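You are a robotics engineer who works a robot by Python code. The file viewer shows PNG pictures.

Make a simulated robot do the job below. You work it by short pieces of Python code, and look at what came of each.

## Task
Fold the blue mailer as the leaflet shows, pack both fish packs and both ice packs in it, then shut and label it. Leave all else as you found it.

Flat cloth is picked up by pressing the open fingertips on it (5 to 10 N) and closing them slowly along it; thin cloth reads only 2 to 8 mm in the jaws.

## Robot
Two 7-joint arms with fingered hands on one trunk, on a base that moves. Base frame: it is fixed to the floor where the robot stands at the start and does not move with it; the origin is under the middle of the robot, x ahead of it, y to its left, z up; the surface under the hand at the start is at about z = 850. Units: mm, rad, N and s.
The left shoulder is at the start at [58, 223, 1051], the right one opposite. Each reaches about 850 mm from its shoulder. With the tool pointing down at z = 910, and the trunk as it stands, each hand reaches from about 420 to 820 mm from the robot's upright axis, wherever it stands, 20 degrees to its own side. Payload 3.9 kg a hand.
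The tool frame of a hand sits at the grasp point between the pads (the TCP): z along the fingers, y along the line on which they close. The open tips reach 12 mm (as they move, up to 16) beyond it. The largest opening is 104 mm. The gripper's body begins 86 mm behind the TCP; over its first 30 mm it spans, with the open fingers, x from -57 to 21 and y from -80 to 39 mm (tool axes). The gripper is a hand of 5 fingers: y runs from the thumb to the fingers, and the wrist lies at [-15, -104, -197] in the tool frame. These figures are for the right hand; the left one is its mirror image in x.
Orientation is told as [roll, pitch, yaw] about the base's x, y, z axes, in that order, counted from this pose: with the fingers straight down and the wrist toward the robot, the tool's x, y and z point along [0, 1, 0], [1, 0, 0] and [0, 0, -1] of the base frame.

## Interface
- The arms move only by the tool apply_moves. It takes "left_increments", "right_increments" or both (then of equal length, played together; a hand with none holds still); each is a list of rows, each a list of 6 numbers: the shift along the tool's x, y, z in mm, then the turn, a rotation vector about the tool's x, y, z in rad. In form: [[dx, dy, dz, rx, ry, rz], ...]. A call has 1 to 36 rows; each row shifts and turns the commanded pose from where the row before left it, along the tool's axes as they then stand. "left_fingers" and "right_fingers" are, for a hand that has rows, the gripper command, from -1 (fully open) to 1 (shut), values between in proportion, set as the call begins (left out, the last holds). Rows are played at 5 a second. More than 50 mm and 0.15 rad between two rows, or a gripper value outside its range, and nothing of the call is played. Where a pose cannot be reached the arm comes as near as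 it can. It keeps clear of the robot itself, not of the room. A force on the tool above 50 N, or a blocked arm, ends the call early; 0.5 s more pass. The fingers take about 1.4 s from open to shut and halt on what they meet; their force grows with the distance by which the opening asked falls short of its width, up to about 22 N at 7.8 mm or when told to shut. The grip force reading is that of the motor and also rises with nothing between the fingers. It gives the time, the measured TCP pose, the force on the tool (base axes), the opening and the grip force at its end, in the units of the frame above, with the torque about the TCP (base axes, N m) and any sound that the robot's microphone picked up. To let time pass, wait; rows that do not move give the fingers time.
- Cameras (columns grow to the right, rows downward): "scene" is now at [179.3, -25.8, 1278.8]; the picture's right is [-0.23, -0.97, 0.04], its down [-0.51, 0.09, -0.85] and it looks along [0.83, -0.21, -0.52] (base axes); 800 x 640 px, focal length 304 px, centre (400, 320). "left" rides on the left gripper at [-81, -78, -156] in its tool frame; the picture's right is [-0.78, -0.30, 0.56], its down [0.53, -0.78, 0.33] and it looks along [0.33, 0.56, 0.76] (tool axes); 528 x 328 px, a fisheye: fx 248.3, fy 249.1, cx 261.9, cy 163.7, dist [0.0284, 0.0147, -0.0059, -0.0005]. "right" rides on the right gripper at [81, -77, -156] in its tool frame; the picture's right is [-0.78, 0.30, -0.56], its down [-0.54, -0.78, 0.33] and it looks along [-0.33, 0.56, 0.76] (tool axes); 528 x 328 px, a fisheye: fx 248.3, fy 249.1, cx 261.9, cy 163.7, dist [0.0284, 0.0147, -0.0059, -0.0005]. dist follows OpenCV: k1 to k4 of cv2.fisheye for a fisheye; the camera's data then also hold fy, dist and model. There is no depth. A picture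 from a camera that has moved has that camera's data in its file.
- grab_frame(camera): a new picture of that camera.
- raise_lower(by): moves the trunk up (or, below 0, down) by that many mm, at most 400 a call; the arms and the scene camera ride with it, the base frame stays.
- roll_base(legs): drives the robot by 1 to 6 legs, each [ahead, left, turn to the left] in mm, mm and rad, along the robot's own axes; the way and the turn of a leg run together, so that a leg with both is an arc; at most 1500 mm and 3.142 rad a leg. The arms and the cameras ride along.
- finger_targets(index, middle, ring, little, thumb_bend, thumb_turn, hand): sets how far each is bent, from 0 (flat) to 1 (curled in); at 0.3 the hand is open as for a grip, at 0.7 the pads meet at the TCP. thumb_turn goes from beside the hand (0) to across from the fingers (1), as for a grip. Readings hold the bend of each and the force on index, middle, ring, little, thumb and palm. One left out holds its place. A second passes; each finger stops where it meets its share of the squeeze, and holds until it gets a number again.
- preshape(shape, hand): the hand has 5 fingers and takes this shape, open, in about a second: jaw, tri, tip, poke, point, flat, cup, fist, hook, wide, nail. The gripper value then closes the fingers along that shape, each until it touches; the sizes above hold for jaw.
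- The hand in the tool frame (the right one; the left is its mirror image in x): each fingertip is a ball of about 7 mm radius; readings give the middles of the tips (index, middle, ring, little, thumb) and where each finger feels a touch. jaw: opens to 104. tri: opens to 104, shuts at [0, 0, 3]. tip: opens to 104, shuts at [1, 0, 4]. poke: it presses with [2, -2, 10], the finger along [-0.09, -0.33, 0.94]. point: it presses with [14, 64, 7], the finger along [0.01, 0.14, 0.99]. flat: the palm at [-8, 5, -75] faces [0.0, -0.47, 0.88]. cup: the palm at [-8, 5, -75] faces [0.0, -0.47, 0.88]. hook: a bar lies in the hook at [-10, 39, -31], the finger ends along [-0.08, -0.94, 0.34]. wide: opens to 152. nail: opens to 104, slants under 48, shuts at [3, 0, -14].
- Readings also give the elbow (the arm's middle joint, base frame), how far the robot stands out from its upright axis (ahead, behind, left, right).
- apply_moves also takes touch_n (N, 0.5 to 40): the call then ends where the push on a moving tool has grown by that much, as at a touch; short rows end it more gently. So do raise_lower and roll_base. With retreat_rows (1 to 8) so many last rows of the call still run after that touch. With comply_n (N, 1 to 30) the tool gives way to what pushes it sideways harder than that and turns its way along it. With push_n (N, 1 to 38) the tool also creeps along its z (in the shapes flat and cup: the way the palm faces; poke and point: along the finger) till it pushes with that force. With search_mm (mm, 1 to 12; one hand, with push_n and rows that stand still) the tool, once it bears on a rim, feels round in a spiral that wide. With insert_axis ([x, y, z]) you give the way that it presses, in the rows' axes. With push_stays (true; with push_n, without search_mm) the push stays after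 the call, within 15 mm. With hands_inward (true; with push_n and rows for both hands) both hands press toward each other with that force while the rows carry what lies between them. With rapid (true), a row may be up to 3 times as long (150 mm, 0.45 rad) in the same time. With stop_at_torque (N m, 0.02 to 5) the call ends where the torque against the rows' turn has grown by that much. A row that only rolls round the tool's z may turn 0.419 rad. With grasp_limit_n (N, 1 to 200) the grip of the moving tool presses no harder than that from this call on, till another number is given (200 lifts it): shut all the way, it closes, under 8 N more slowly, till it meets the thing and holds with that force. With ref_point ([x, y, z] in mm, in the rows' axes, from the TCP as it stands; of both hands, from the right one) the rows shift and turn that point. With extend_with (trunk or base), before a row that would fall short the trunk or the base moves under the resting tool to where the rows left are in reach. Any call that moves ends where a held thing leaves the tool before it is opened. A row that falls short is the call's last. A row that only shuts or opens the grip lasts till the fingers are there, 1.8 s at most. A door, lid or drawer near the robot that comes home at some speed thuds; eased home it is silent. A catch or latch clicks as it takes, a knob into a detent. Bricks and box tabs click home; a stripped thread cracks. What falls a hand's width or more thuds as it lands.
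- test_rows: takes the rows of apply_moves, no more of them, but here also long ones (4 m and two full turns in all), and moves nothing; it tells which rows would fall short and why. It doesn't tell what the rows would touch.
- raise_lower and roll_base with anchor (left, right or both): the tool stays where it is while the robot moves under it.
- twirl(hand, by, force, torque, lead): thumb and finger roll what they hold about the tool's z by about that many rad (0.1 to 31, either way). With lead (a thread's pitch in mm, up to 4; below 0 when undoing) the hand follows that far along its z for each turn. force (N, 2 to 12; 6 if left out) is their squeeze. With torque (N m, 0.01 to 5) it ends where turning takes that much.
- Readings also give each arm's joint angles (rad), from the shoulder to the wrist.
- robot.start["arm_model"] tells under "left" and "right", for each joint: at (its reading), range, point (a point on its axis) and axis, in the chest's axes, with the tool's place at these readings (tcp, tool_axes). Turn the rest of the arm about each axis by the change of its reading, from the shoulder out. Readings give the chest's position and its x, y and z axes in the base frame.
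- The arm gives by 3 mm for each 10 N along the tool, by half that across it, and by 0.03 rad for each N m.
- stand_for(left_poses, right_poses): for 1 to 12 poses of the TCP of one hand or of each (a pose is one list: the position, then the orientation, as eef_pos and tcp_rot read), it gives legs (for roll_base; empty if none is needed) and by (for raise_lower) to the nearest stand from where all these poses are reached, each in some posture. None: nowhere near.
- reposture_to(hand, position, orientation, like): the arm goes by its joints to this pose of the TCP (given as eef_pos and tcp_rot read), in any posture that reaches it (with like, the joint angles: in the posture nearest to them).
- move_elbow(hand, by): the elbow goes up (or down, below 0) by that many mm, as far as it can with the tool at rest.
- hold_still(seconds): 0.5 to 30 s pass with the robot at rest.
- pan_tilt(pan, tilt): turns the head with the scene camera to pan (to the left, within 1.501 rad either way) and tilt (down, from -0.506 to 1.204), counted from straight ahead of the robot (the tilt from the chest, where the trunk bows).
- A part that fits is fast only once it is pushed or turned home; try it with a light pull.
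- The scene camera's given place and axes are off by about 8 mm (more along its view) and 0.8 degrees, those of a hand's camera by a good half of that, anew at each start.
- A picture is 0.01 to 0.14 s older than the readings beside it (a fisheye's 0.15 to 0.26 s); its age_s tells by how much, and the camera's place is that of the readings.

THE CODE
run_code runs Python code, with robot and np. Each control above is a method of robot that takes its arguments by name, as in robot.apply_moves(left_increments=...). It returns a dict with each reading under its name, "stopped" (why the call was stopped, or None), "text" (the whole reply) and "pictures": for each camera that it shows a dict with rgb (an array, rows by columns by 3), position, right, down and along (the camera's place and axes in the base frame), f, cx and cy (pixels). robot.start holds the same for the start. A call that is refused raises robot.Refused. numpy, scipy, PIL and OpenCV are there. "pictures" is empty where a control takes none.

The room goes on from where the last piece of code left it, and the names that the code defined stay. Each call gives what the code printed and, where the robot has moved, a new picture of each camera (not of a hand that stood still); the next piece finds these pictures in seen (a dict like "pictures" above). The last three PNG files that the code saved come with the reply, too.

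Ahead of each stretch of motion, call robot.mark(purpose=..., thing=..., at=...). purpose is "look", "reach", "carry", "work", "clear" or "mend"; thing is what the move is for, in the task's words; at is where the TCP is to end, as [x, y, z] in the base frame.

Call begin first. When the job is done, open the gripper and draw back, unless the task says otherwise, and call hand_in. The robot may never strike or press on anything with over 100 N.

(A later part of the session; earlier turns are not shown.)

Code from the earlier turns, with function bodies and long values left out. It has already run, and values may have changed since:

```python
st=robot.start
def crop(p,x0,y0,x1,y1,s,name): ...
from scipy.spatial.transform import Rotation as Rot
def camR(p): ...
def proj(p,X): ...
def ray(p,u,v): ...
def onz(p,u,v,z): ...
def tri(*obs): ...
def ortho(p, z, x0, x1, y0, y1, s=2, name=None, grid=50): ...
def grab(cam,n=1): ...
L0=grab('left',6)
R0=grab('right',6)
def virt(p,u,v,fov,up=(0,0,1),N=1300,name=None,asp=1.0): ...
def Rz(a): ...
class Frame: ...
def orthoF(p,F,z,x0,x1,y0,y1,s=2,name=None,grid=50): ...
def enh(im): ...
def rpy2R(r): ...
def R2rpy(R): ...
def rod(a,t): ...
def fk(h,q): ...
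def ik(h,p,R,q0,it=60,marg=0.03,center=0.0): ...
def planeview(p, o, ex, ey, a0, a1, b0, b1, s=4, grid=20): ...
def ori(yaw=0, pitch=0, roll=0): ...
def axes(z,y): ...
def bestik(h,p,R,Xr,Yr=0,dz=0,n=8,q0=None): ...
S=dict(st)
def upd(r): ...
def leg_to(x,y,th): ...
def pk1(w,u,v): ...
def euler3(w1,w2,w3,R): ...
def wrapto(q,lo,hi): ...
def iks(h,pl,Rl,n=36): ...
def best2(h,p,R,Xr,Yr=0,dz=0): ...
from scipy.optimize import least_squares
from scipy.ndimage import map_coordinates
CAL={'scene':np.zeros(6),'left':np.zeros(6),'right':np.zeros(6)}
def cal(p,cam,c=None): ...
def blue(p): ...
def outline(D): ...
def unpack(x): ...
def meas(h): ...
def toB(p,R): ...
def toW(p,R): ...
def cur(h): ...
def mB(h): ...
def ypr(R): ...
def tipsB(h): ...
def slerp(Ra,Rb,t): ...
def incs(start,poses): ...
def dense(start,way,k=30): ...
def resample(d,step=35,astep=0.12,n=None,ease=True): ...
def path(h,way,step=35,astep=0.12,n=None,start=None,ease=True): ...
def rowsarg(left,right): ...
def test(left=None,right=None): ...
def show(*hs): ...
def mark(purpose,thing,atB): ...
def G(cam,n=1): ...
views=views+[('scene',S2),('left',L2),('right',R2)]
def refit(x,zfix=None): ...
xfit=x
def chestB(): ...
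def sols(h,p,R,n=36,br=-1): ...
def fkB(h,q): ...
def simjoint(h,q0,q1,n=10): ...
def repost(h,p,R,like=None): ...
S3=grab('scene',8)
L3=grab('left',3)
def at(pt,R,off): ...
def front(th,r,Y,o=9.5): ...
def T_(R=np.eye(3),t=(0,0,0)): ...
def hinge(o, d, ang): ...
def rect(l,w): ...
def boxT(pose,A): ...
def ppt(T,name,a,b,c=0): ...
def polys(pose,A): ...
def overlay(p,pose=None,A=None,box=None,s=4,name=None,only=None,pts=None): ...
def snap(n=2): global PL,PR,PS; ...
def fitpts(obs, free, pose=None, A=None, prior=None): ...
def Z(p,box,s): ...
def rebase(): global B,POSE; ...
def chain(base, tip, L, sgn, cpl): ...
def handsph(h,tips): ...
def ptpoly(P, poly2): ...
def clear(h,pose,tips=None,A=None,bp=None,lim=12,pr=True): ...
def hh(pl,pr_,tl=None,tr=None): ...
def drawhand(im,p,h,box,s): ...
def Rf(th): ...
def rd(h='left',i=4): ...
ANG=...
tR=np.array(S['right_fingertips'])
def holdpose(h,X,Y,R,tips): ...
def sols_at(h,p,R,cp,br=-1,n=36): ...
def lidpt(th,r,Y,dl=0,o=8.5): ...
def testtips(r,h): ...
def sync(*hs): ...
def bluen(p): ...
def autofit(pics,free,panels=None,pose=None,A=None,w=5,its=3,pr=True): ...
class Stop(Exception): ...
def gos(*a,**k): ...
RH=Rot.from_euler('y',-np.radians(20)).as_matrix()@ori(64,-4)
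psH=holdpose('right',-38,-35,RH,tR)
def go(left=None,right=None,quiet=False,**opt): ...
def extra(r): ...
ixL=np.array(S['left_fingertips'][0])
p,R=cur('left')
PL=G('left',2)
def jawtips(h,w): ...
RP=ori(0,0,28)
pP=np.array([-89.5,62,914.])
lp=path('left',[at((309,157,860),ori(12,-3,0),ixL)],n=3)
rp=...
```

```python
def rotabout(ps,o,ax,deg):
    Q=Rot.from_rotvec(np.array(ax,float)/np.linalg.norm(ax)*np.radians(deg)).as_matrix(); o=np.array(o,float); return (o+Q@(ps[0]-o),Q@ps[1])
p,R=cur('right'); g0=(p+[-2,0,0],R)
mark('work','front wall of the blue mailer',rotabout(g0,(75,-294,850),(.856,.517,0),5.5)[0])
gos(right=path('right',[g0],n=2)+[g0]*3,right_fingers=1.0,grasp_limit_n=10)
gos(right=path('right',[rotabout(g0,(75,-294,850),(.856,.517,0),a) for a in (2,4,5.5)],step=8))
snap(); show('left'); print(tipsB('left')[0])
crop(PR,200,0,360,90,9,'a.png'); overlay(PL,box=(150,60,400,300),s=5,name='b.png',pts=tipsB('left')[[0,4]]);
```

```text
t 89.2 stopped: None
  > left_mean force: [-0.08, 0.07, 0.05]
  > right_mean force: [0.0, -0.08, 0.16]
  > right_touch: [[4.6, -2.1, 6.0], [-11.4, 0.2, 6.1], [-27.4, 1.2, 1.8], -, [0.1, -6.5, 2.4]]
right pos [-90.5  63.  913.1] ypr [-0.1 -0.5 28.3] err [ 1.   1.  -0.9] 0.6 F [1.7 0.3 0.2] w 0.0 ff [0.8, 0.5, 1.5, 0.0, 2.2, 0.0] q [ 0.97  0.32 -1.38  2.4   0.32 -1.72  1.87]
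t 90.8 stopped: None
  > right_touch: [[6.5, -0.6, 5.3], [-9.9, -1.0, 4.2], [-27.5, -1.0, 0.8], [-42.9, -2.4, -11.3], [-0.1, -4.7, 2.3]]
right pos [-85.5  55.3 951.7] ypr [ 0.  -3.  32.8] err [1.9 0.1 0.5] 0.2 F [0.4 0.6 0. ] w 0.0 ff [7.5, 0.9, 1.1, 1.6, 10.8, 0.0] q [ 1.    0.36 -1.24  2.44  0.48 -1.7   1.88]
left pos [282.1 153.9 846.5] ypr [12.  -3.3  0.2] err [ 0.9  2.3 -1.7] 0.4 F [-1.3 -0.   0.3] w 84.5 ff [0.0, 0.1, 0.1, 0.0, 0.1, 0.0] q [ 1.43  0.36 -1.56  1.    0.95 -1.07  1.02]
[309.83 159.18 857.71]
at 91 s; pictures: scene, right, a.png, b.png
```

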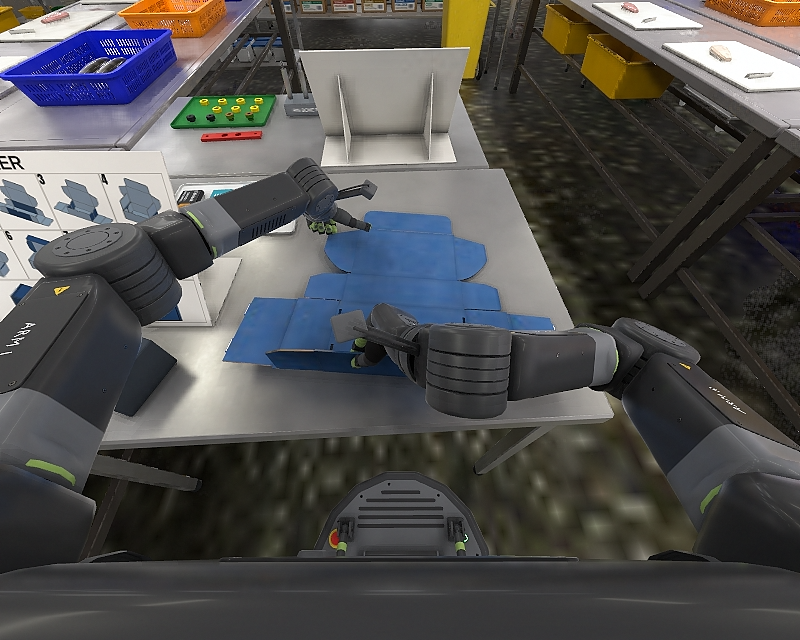

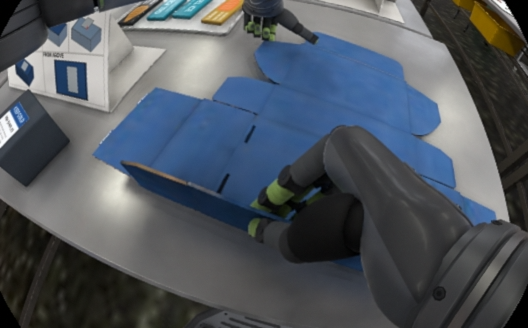

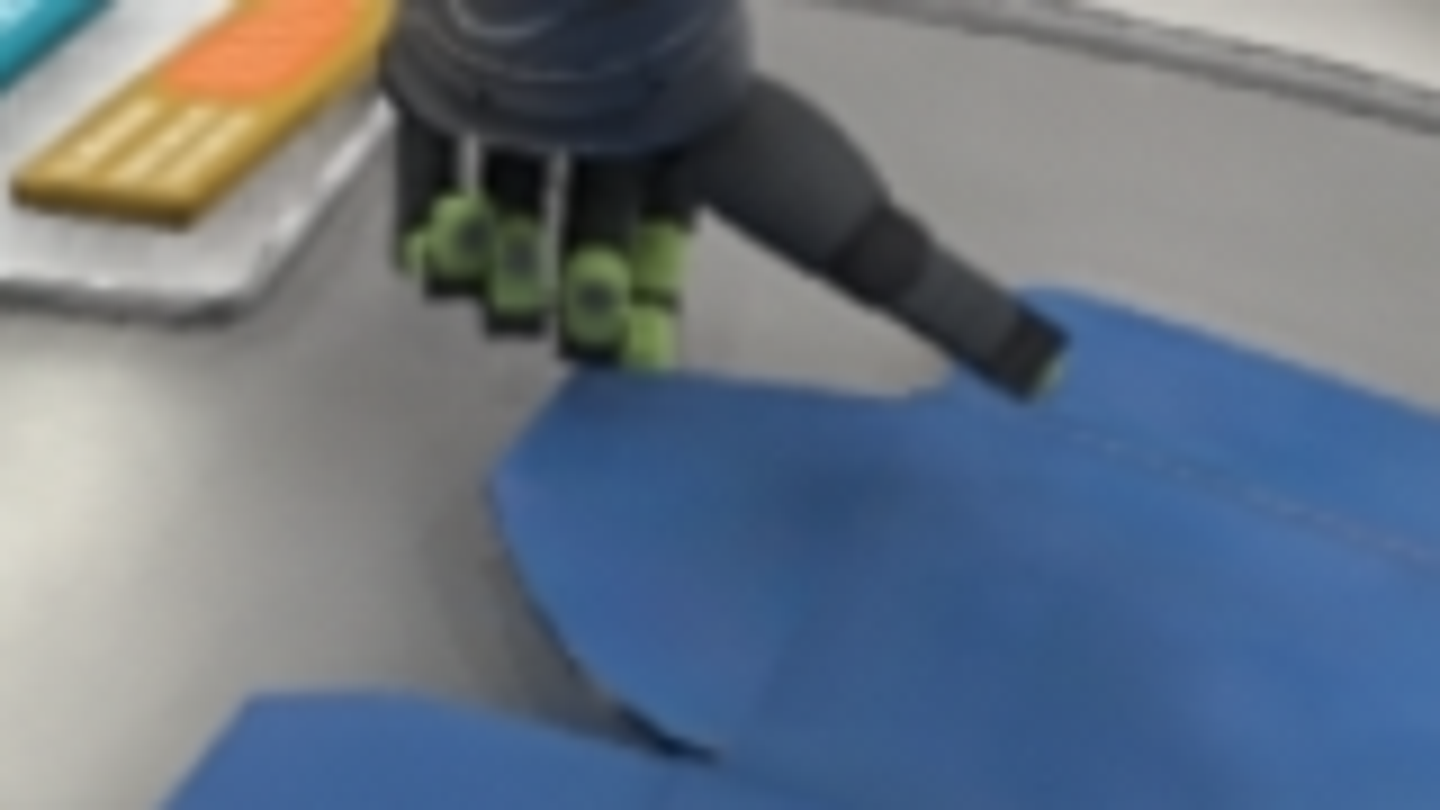

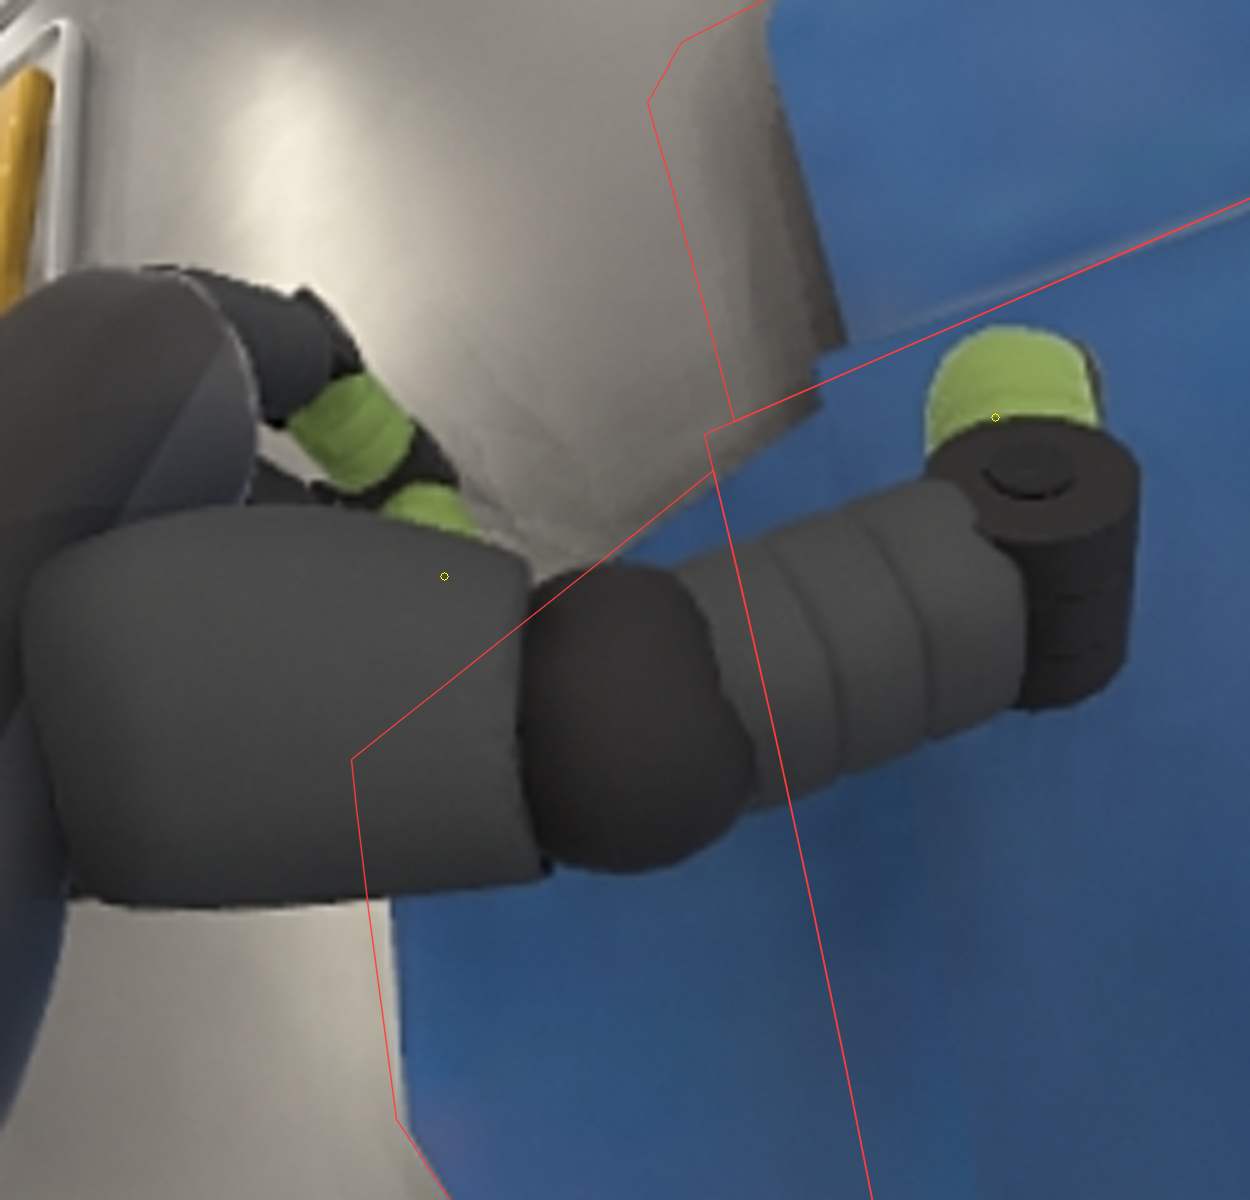

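```python
def camtool(h,c):
    sg=1 if h=='right' else -1; p=(R0 if h=='right' else L0); x=np.array(st[h+'_eef_pos']); R=rpy2R(st[h+'_tcp_rot']); return cal(p,h,c),x,R
tipobs=[]
for h,tips,offs in (('right',[[6,29.5,4],[-11,29,4],[-27,30,0],[0,-30,3]],[(-7,14),(-7,9),(-7,11),(-13,8)]),('left',[[-.8,30,-14.2],[-.5,-30.4,-14.2],[-81.7,-20.4,-45.7]],[(5,-2),(4,-3),(9,-4)])):
    q,x_,R_=camtool(h,CAL[h])
    for t,o in zip(tips,offs): tipobs.append((h,t,proj(q,x_+R_@t)+np.array(o)/3))
def refit2(x):
  for it in range(2):
    F,z,D,cs=unpack(x); P,N=outline(D); obs=[]
    for vi,(cam,p) in enumerate(views):
        q=cal(p,cam,cs[cam]); bl=blue(p); Hh,Ww=bl.shape
        a=proj(q,F.w(np.c_[P,np.full(len(P),z)])); T=np.c_[-N[:,1],N[:,0]]
        b=proj(q,F.w(np.c_[P+T,np.full(len(P),z)])); c=proj(q,F.w(np.c_[P+N,np.full(len(P),z)]))
        for i in range(len(P)):
            if not(8<a[i,0]<Ww-8 and 8<a[i,1]<Hh-8): continue
            t=b[i]-a[i]; t/=np.linalg.norm(t); n=np.array([-t[1],t[0]]); n*=np.sign(n@(c[i]-a[i])); w=4
            ss=np.linspace(-w,w,8*w+1); pts=a[i]+ss[:,None]*n; v=map_coordinates(bl,[pts[:,1]-.5,pts[:,0]-.5],order=1)
            hi=v[:4].mean(); lo=v[-4:].mean()
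            if hi<55 or abs(lo)>22: continue
            k=np.where(v<(hi+lo)/2)[0][0]; s=np.interp((hi+lo)/2,[v[k],v[k-1]],[ss[k],ss[k-1]])
            obs.append((vi,i,*(a[i]+s*n),*n))
    obs=np.array(obs)
    def res(x):
        F,z,D,cs=unpack(x); P,N=outline(D); X=F.w(np.c_[P,np.full(len(P),z)]); out=[]
        for vi,(cam,p) in enumerate(views):
            o=obs[obs[:,0]==vi]; a=proj(cal(p,cam,cs[cam]),X[o[:,1].astype(int)]); out.append(((a-o[:,2:4])*o[:,4:6]).sum(1)/2.0)
        for h,t,uv in tipobs:
            q,x_,R_=camtool(h,cs[h]); out.append((proj(q,x_+R_@t)-uv)/1.0)
        out.append(cs['scene']/[5,5,8,.01,.01,.01]); out+= [cs[c]/[3,3,4,.006,.006,.006] for c in('left','right')]; out.append([(z-851.7)/.4])
        return np.concatenate(out)
    sol=least_squares(res,x,x_scale='jac'); x=sol.x
  print(len(obs),np.std(sol.fun[:len(obs)])*2,x[:11],np.degrees(x[2]),sol.fun[len(obs):len(obs)+14])
  for c,v in unpack(x)[3].items(): print(c,v[:3],np.degrees(v[3:]))
  return x
views.append(('scene',S3)); views.append(('left',L3))
x2=refit2(xfit); CAL.update(unpack(x2)[3]); snap()
p0=np.array([3,-3,851.3+22,-3,2.5,4.5]); A=dict(ANG)
s_=Z(PS,(0,0),1); r_=Z(PR,(200,0),9); l_=Z(PL,(150,60),5)
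pf,Af=fitpts([r_(575,372,'dL',72,-127),r_(487,480,'dL',72,-69),r_(245,698,'bL',76,-64),l_(820,405,'dL',0,-150),l_(405,1125,'dL',72,-69),s_(222,362,'iL',80,75),s_(253,297,'iL',80,-75),s_(551,319,'iR',80,75),s_(484,244,'dR',72,127),s_(453,234,'lid',156,-115),(PR,93,153,'iL',80,75),(PR,155,87,'iL',80,-75),(PR,438,109,'dR',72,127)],['x','y','z','yaw','pitch','roll','back','lid'],pose=p0)
pf,Af=autofit([PS,PL,PR],['x','y','z','yaw','pitch','roll','back','lid','oR','oL'],panels=['iL','iR','oL','bL','bR','dL','dR','tuck'],pose=pf,A=Af)
print(polys(pf,Af)['dL'].round(1))
overlay(PS,pf,Af,box=(200,190,600,410),s=4,name='a.png'); overlay(PR,pf,Af,s=3,name='b.png',pts=np.r_[tipsB('right'),tipsB('left')]); overlay(PL,pf,Af,s=3,name='c.png',pts=tipsB('left')[[0,4]]);
```

```text
769 0.4887436200575699 [ 617.08 -255.     -0.27  852.26  160.74  199.     75.08  293.99  187.31  110.24  389.85] -15.381940534767471 [-0.17 -1.51 -0.1   0.12 -0.05 -0.53  1.01  0.61 -0.7  -0.2  -0.21  0.37 -0.95  0.19]
scene [ 0.64 -3.92 -0.54] [ 0.12 -0.14  0.12]
left [-1.21 -0.64  6.2 ] [-0.16  0.31 -0.46]
right [-1.33 -5.25  2.41] [-0.01 -0.08 -0.17]
{'x': -9.0, 'y': -5.3, 'z': 877.8, 'yaw': -2.8, 'pitch': 5.2, 'roll': 2.8, 'back': 0.5, 'lid': 2.9} res [0.8 0.6 0.2 1.7 1.2 1.5 0.2 1.2 1.4 1.5 3.5 0.3 4.3]
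autofit 209 med 0.23 {'x': -6.8, 'y': -8.0, 'z': 879.3, 'yaw': -2.4, 'pitch': 6.2, 'roll': 2.9, 'back': 1.8, 'lid': 2.6, 'oR': -0.6, 'oL': -0.1}
[[161.7  99.9 870.1]
 [165.4 114.7 870.8]
 [179.3 134.1 871.4]
 [203.2 153.  871.6]
 [232.  168.7 871.6]
 [289.9 166.1 869.7]
 [309.5  93.2 865.4]]
at 91 s; pictures: a.png, b.png, c.png
```

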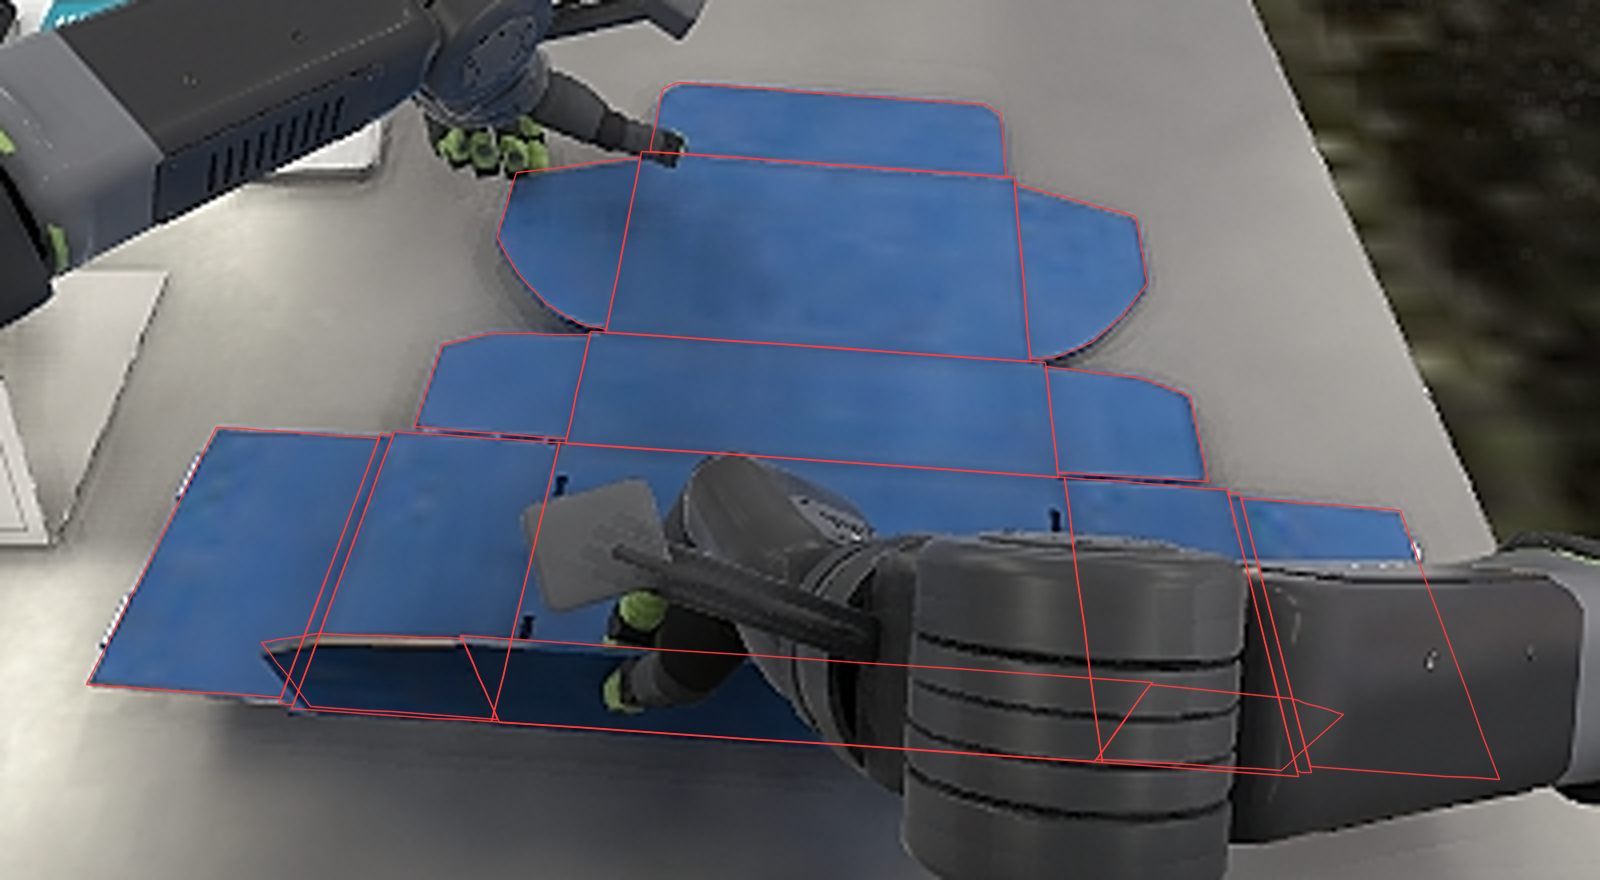

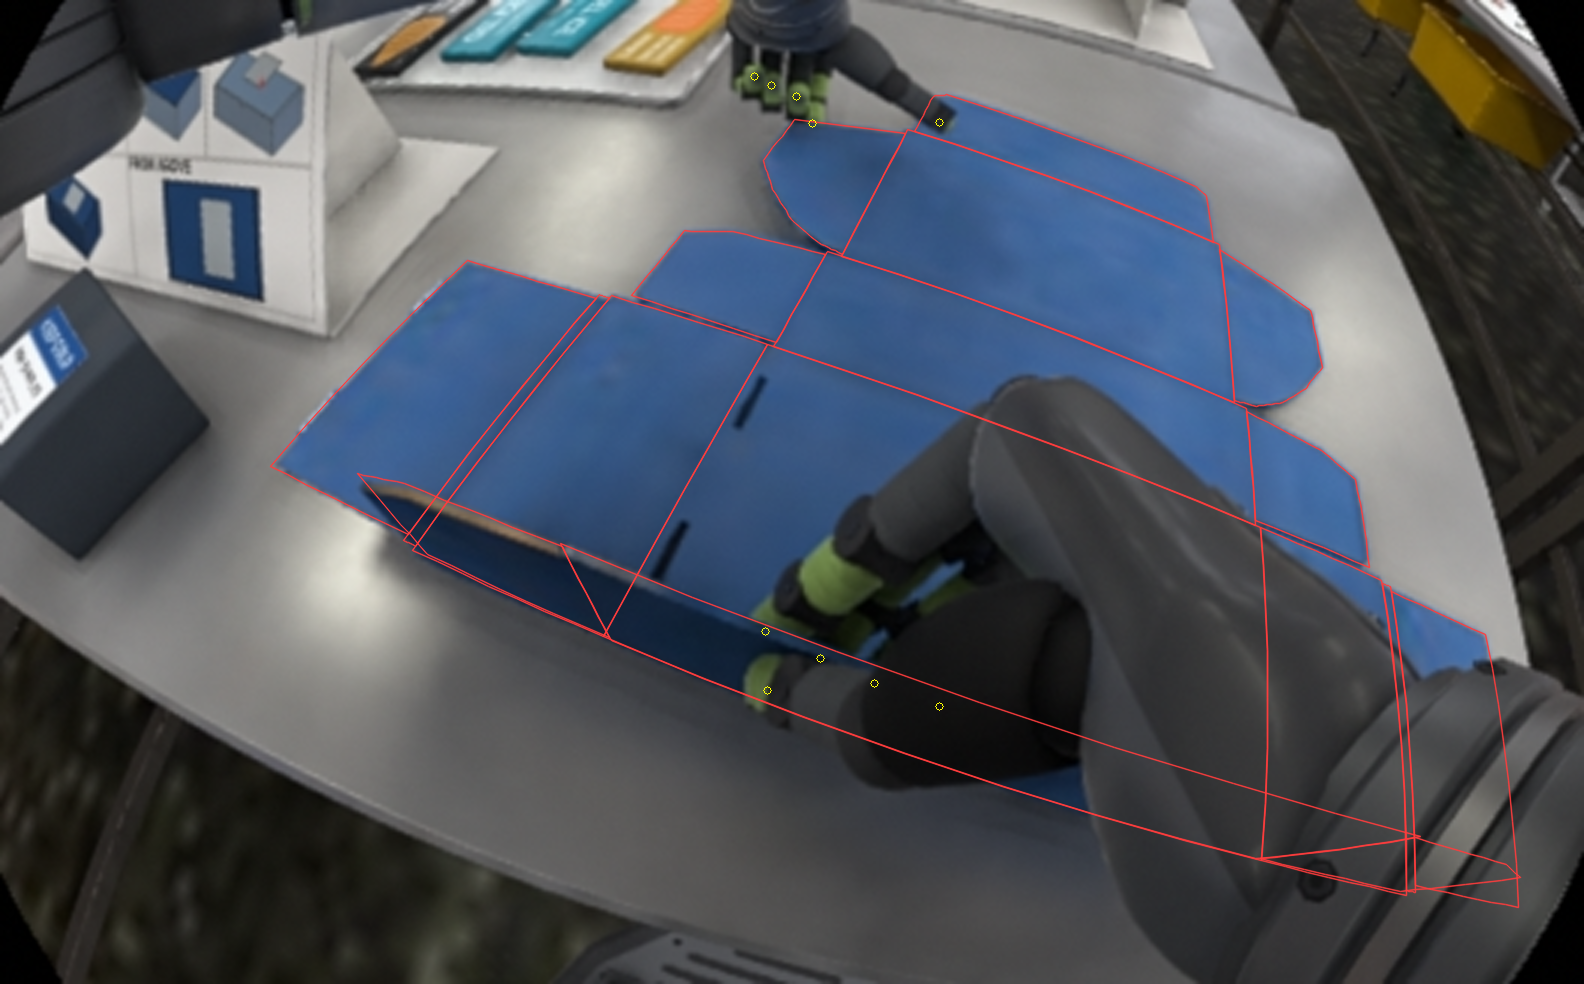

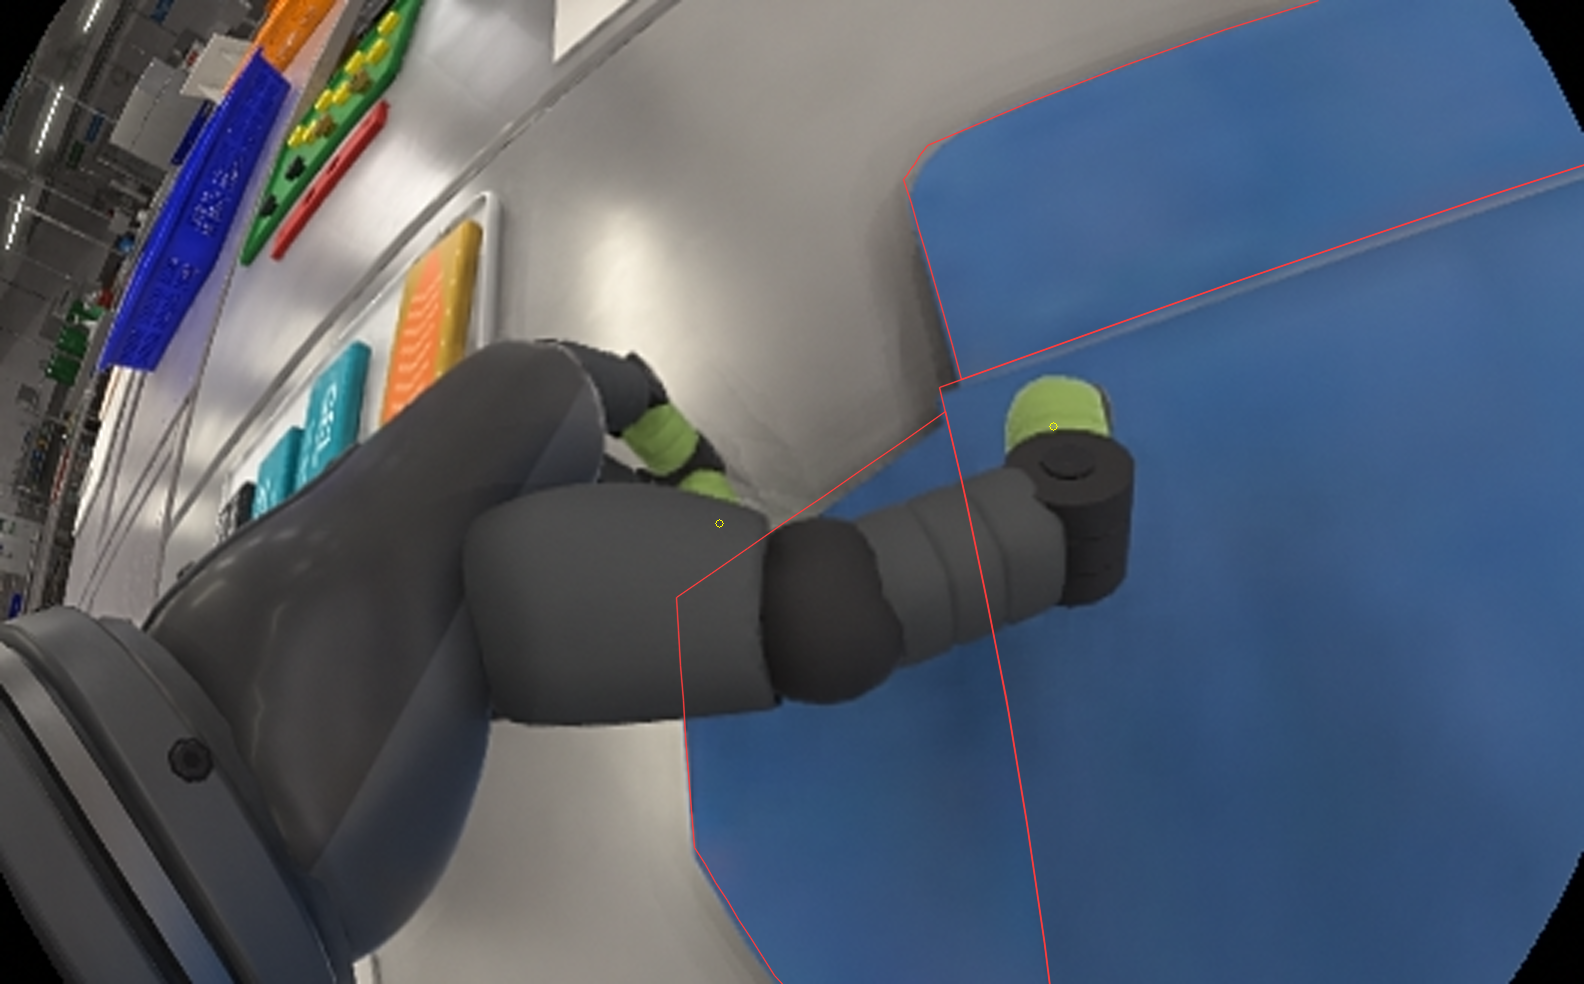

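```python
sync('left'); RS=ori(8,-5,2)
mark('work','left side flap of the lid',at((284,141,858.5),RS,ixL)[0])
p,R=cur('left'); pm,Rm=mB('left'); print(p-pm)
gos(left=path('left',[at((308,146,858.6),RS,ixL),at((297,142,858.6),RS,ixL),at((283,141,858.8),RS,ixL)],step=7)); print(tipsB('left')[0])
mark('carry','blue mailer',g0[0])
gos(right=path('right',[rotabout(g0,(75,-294,850),(.856,.517,0),a) for a in (4,2,0.1)],step=9)); show('left')
snap(); crop(PR,200,0,360,90,9,'a.png');
pf,Af=autofit([PS,PL,PR],['x','y','yaw','back','lid','dL'],panels=['iL','iR','oL','bL','bR','dL','dR','tuck'],pose=[-3,-3,851.5,-2.4,0,0],A=dict(ANG,back=3),w=8)
print(polys(pf,Af)['dL'][-2:].round(1),tipsB('left')[0]); overlay(PS,pf,Af,box=(200,190,600,410),s=4,name='b.png');
```

```text
[-1.06 -1.88  2.05]
t 93.0 stopped: None
  > left_touch: [[-1.3, 29.4, -18.6], [12.2, 27.3, -22.0], -, -, -]
  > right_touch: [[6.2, -1.3, 4.4], [-10.9, -0.2, 3.1], [-28.2, -1.9, 0.0], -, [0.2, -4.2, 3.0]]
left pos [255.2 139.6 848.1] ypr [ 8.  -5.3  1.8] err [0.8 1.6 0.1] 0.4 F [ 1.7  0.5 -1.1] w 85.7 ff [1.2, 0.4, 0.0, 0.0, 0.0, 0.0] q [ 1.43  0.39 -1.56  1.13  0.95 -1.13  1.01]
[285.33 142.52 858.51]
t 94.6 stopped: None
  > left_touch: [[-0.9, 29.9, -19.8], -, -, -, -]
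  > right_touch: [[5.9, -0.5, 5.3], [-11.1, -1.6, 3.2], [-28.1, -1.4, -0.3], -, [-0.4, -4.0, 2.4]]
right pos [-91.1  61.7 914.6] ypr [-0.4 -0.2 28.2] err [ 0.4 -0.2 -0.1] 0.4 F [-0.4  0.  -1.1] w 0.0 ff [8.5, 0.7, 0.5, 0.1, 10.6, 0.0] q [ 0.97  0.31 -1.38  2.4   0.32 -1.73  1.87]
left pos [255.2 139.5 848.4] ypr [ 8.1 -5.4  1.7] err [0.7 1.5 0.4] 0.5 F [ 0.8  0.5 -0.3] w 85.7 ff [0.8, 0.1, 0.1, 0.0, 0.0, 0.1] q [ 1.43  0.39 -1.56  1.13  0.95 -1.13  1.01]
autofit 211 med 0.44 {'x': -13.7, 'y': -4.6, 'yaw': -3.2, 'back': 3.6, 'lid': 0.9, 'dL': 1.8}
[[284.5 166.2 868.8]
 [303.5  93.  868.4]] [285.29 142.45 858.75]
at 95 s; pictures: scene, right, left, a.png, b.png
```

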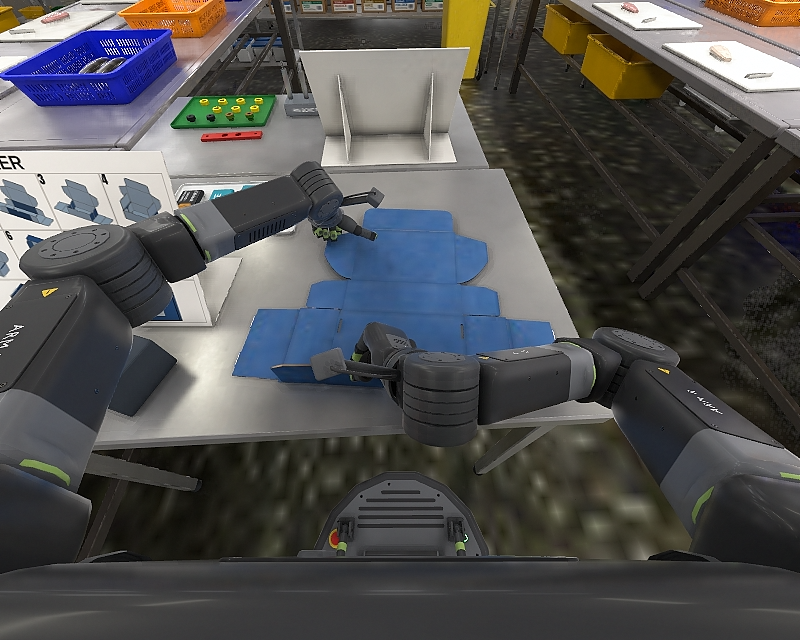

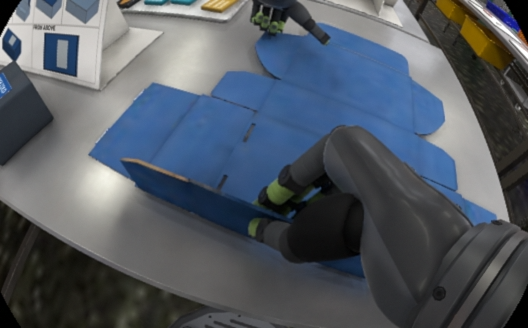

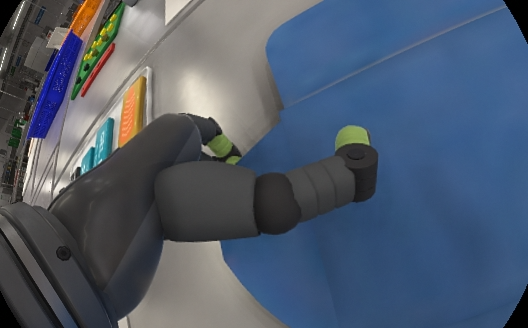

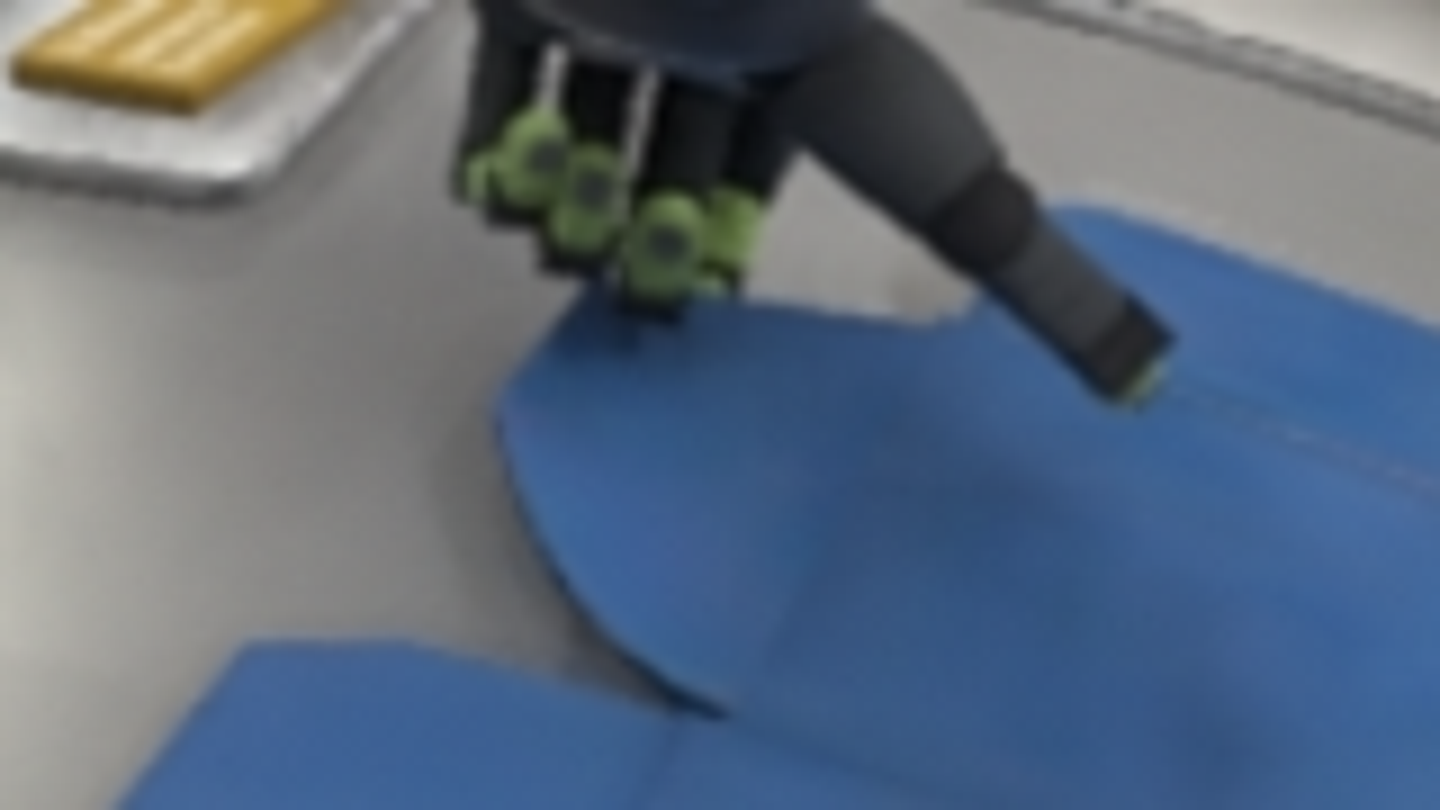

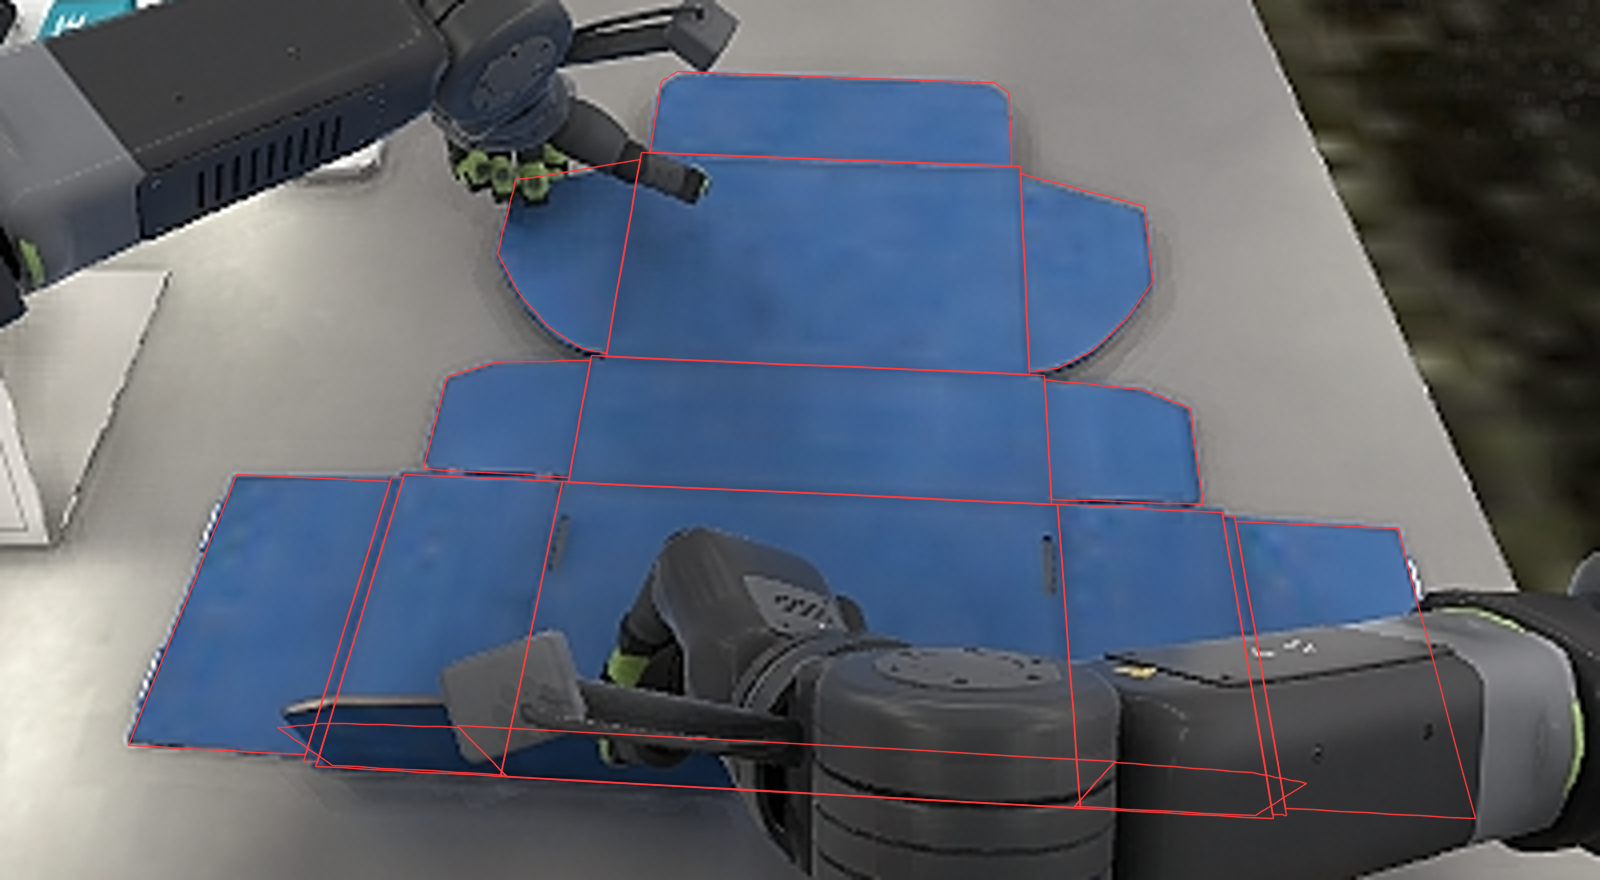

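```python
POSE=pf.copy(); POSE[2]=851.2; ANG.update(back=3.6,lid=.9); rebase()
p,R=cur('right')
RH=Rot.from_euler('y',-np.radians(19)).as_matrix()@ori(66,-6); psH=holdpose('right',-37,-30,RH,tR); clear('right',psH,tips=tR,A=dict(ANG,back=118,lid=10,front=82))
rp=path('right',[(p+[0,-6,16],R),(p+[2,-16,44],R),((-50,15,966),slerp(RH,R,.6)),((-25,-8,935),slerp(RH,R,.25)),(psH[0]+[4,0,18],RH),(psH[0]+[0,0,4],RH)],step=24,astep=.125)
rp=[(p,R)]*1+rp
for i,ps in enumerate(rp):
    o=clear('right',ps,tips=jawtips('right',21),pr=False,lim=3)
    if o: print(i,{k:round(v) for k,v in o.items()})
t=test(right=rp); assert 'every row is in reach' in t['text']
mark('reach','base of the blue mailer',psH[0])
gos(right=rp,right_fingers=0.6,grasp_limit_n=200)
gos(right=path('right',[(psH[0]+[0,0,-8],RH)],n=4)); show('left')
snap()
pf,Af=autofit([PS,PL],['x','y','yaw','back'],panels=['iL','iR','oL','bL','bR','dL','dR','tuck'])
print(polys(pf,Af)['dL'][-2:].round(1),tipsB('left')[0]); overlay(PS,pf,Af,box=(200,190,600,410),s=4,name='b.png');
```

```text
B [ 615.22 -254.45    0.  ] -23.747298380685255
   right front/thenar:-0, base/index3:-0, base/thumb3:0, tuck/wrist:1, table/index3:3, table/thumb3:3, base/middle3:5, table/middle3:7, lid/palm:9
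0 {('front', 'thumb3'): 0}
1 {('front', 'thumb3'): -2}
15 {('front', 'thenar'): 2}
every row is in reach
right fingertips at the last pose, as now bent (base frame): [[564.0, -275.0, 862.0], [574.0, -285.0, 868.0], [583.0, -298.0, 876.0], [589.0, -307.0, 892.0], [557.0, -287.0, 863.0]]
t 99.3 stopped: None
  > left_touch: [[-0.6, 29.3, -18.0], -, -, -, -]
  > right_touch: [[9.2, 17.8, 12.4], -, -, -, -]
right pos [-38.3 -46.2 867.7] ypr [ 65.    2.1 -16.9] err [-0.4 -1.1 -0.2] 0.6 F [ 0.6 -0.3  0.9] w 21.1 ff [1.1, 0.0, 0.1, 0.1, 0.0, 0.0] q [ 1.19  0.71 -1.57  2.4   0.52 -1.21  0.61]
t 100.6 stopped: None
  > left_touch: [[-1.3, 29.6, -20.1], [11.2, 26.4, -21.8], -, -, -]
  > right_touch: [[10.6, 17.0, 10.1], -, -, -, [2.0, -22.7, 11.9]]
right pos [-39.4 -42.8 865.9] ypr [ 64.8   2.2 -17.2] err [-1.6  2.3 10. ] 0.6 F [-2.1 -2.7 23.9] w 23.1 ff [8.3, 0.1, 0.0, 0.0, 16.5, 0.0] q [ 1.18  0.7  -1.57  2.39  0.5  -1.21  0.61]
left pos [259.1 157.3 848.3] ypr [11.3 -5.4  1.7] err [-0.8  0.1  0.3] 0.5 F [ 0.7  1.5 -0.1] w 85.2 ff [1.0, 0.5, 0.0, 0.0, 0.0, 0.1] q [ 1.42  0.39 -1.56  1.12  0.95 -1.13  1.01]
autofit 113 med 0.29 {'x': 0.5, 'y': -1.4, 'yaw': 0.3, 'back': 3.3}
[[287.9 187.2 865.2]
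 [311.3 115.4 866.9]] [288.94 161.95 858.68]
at 101 s; pictures: scene, right, b.png
```

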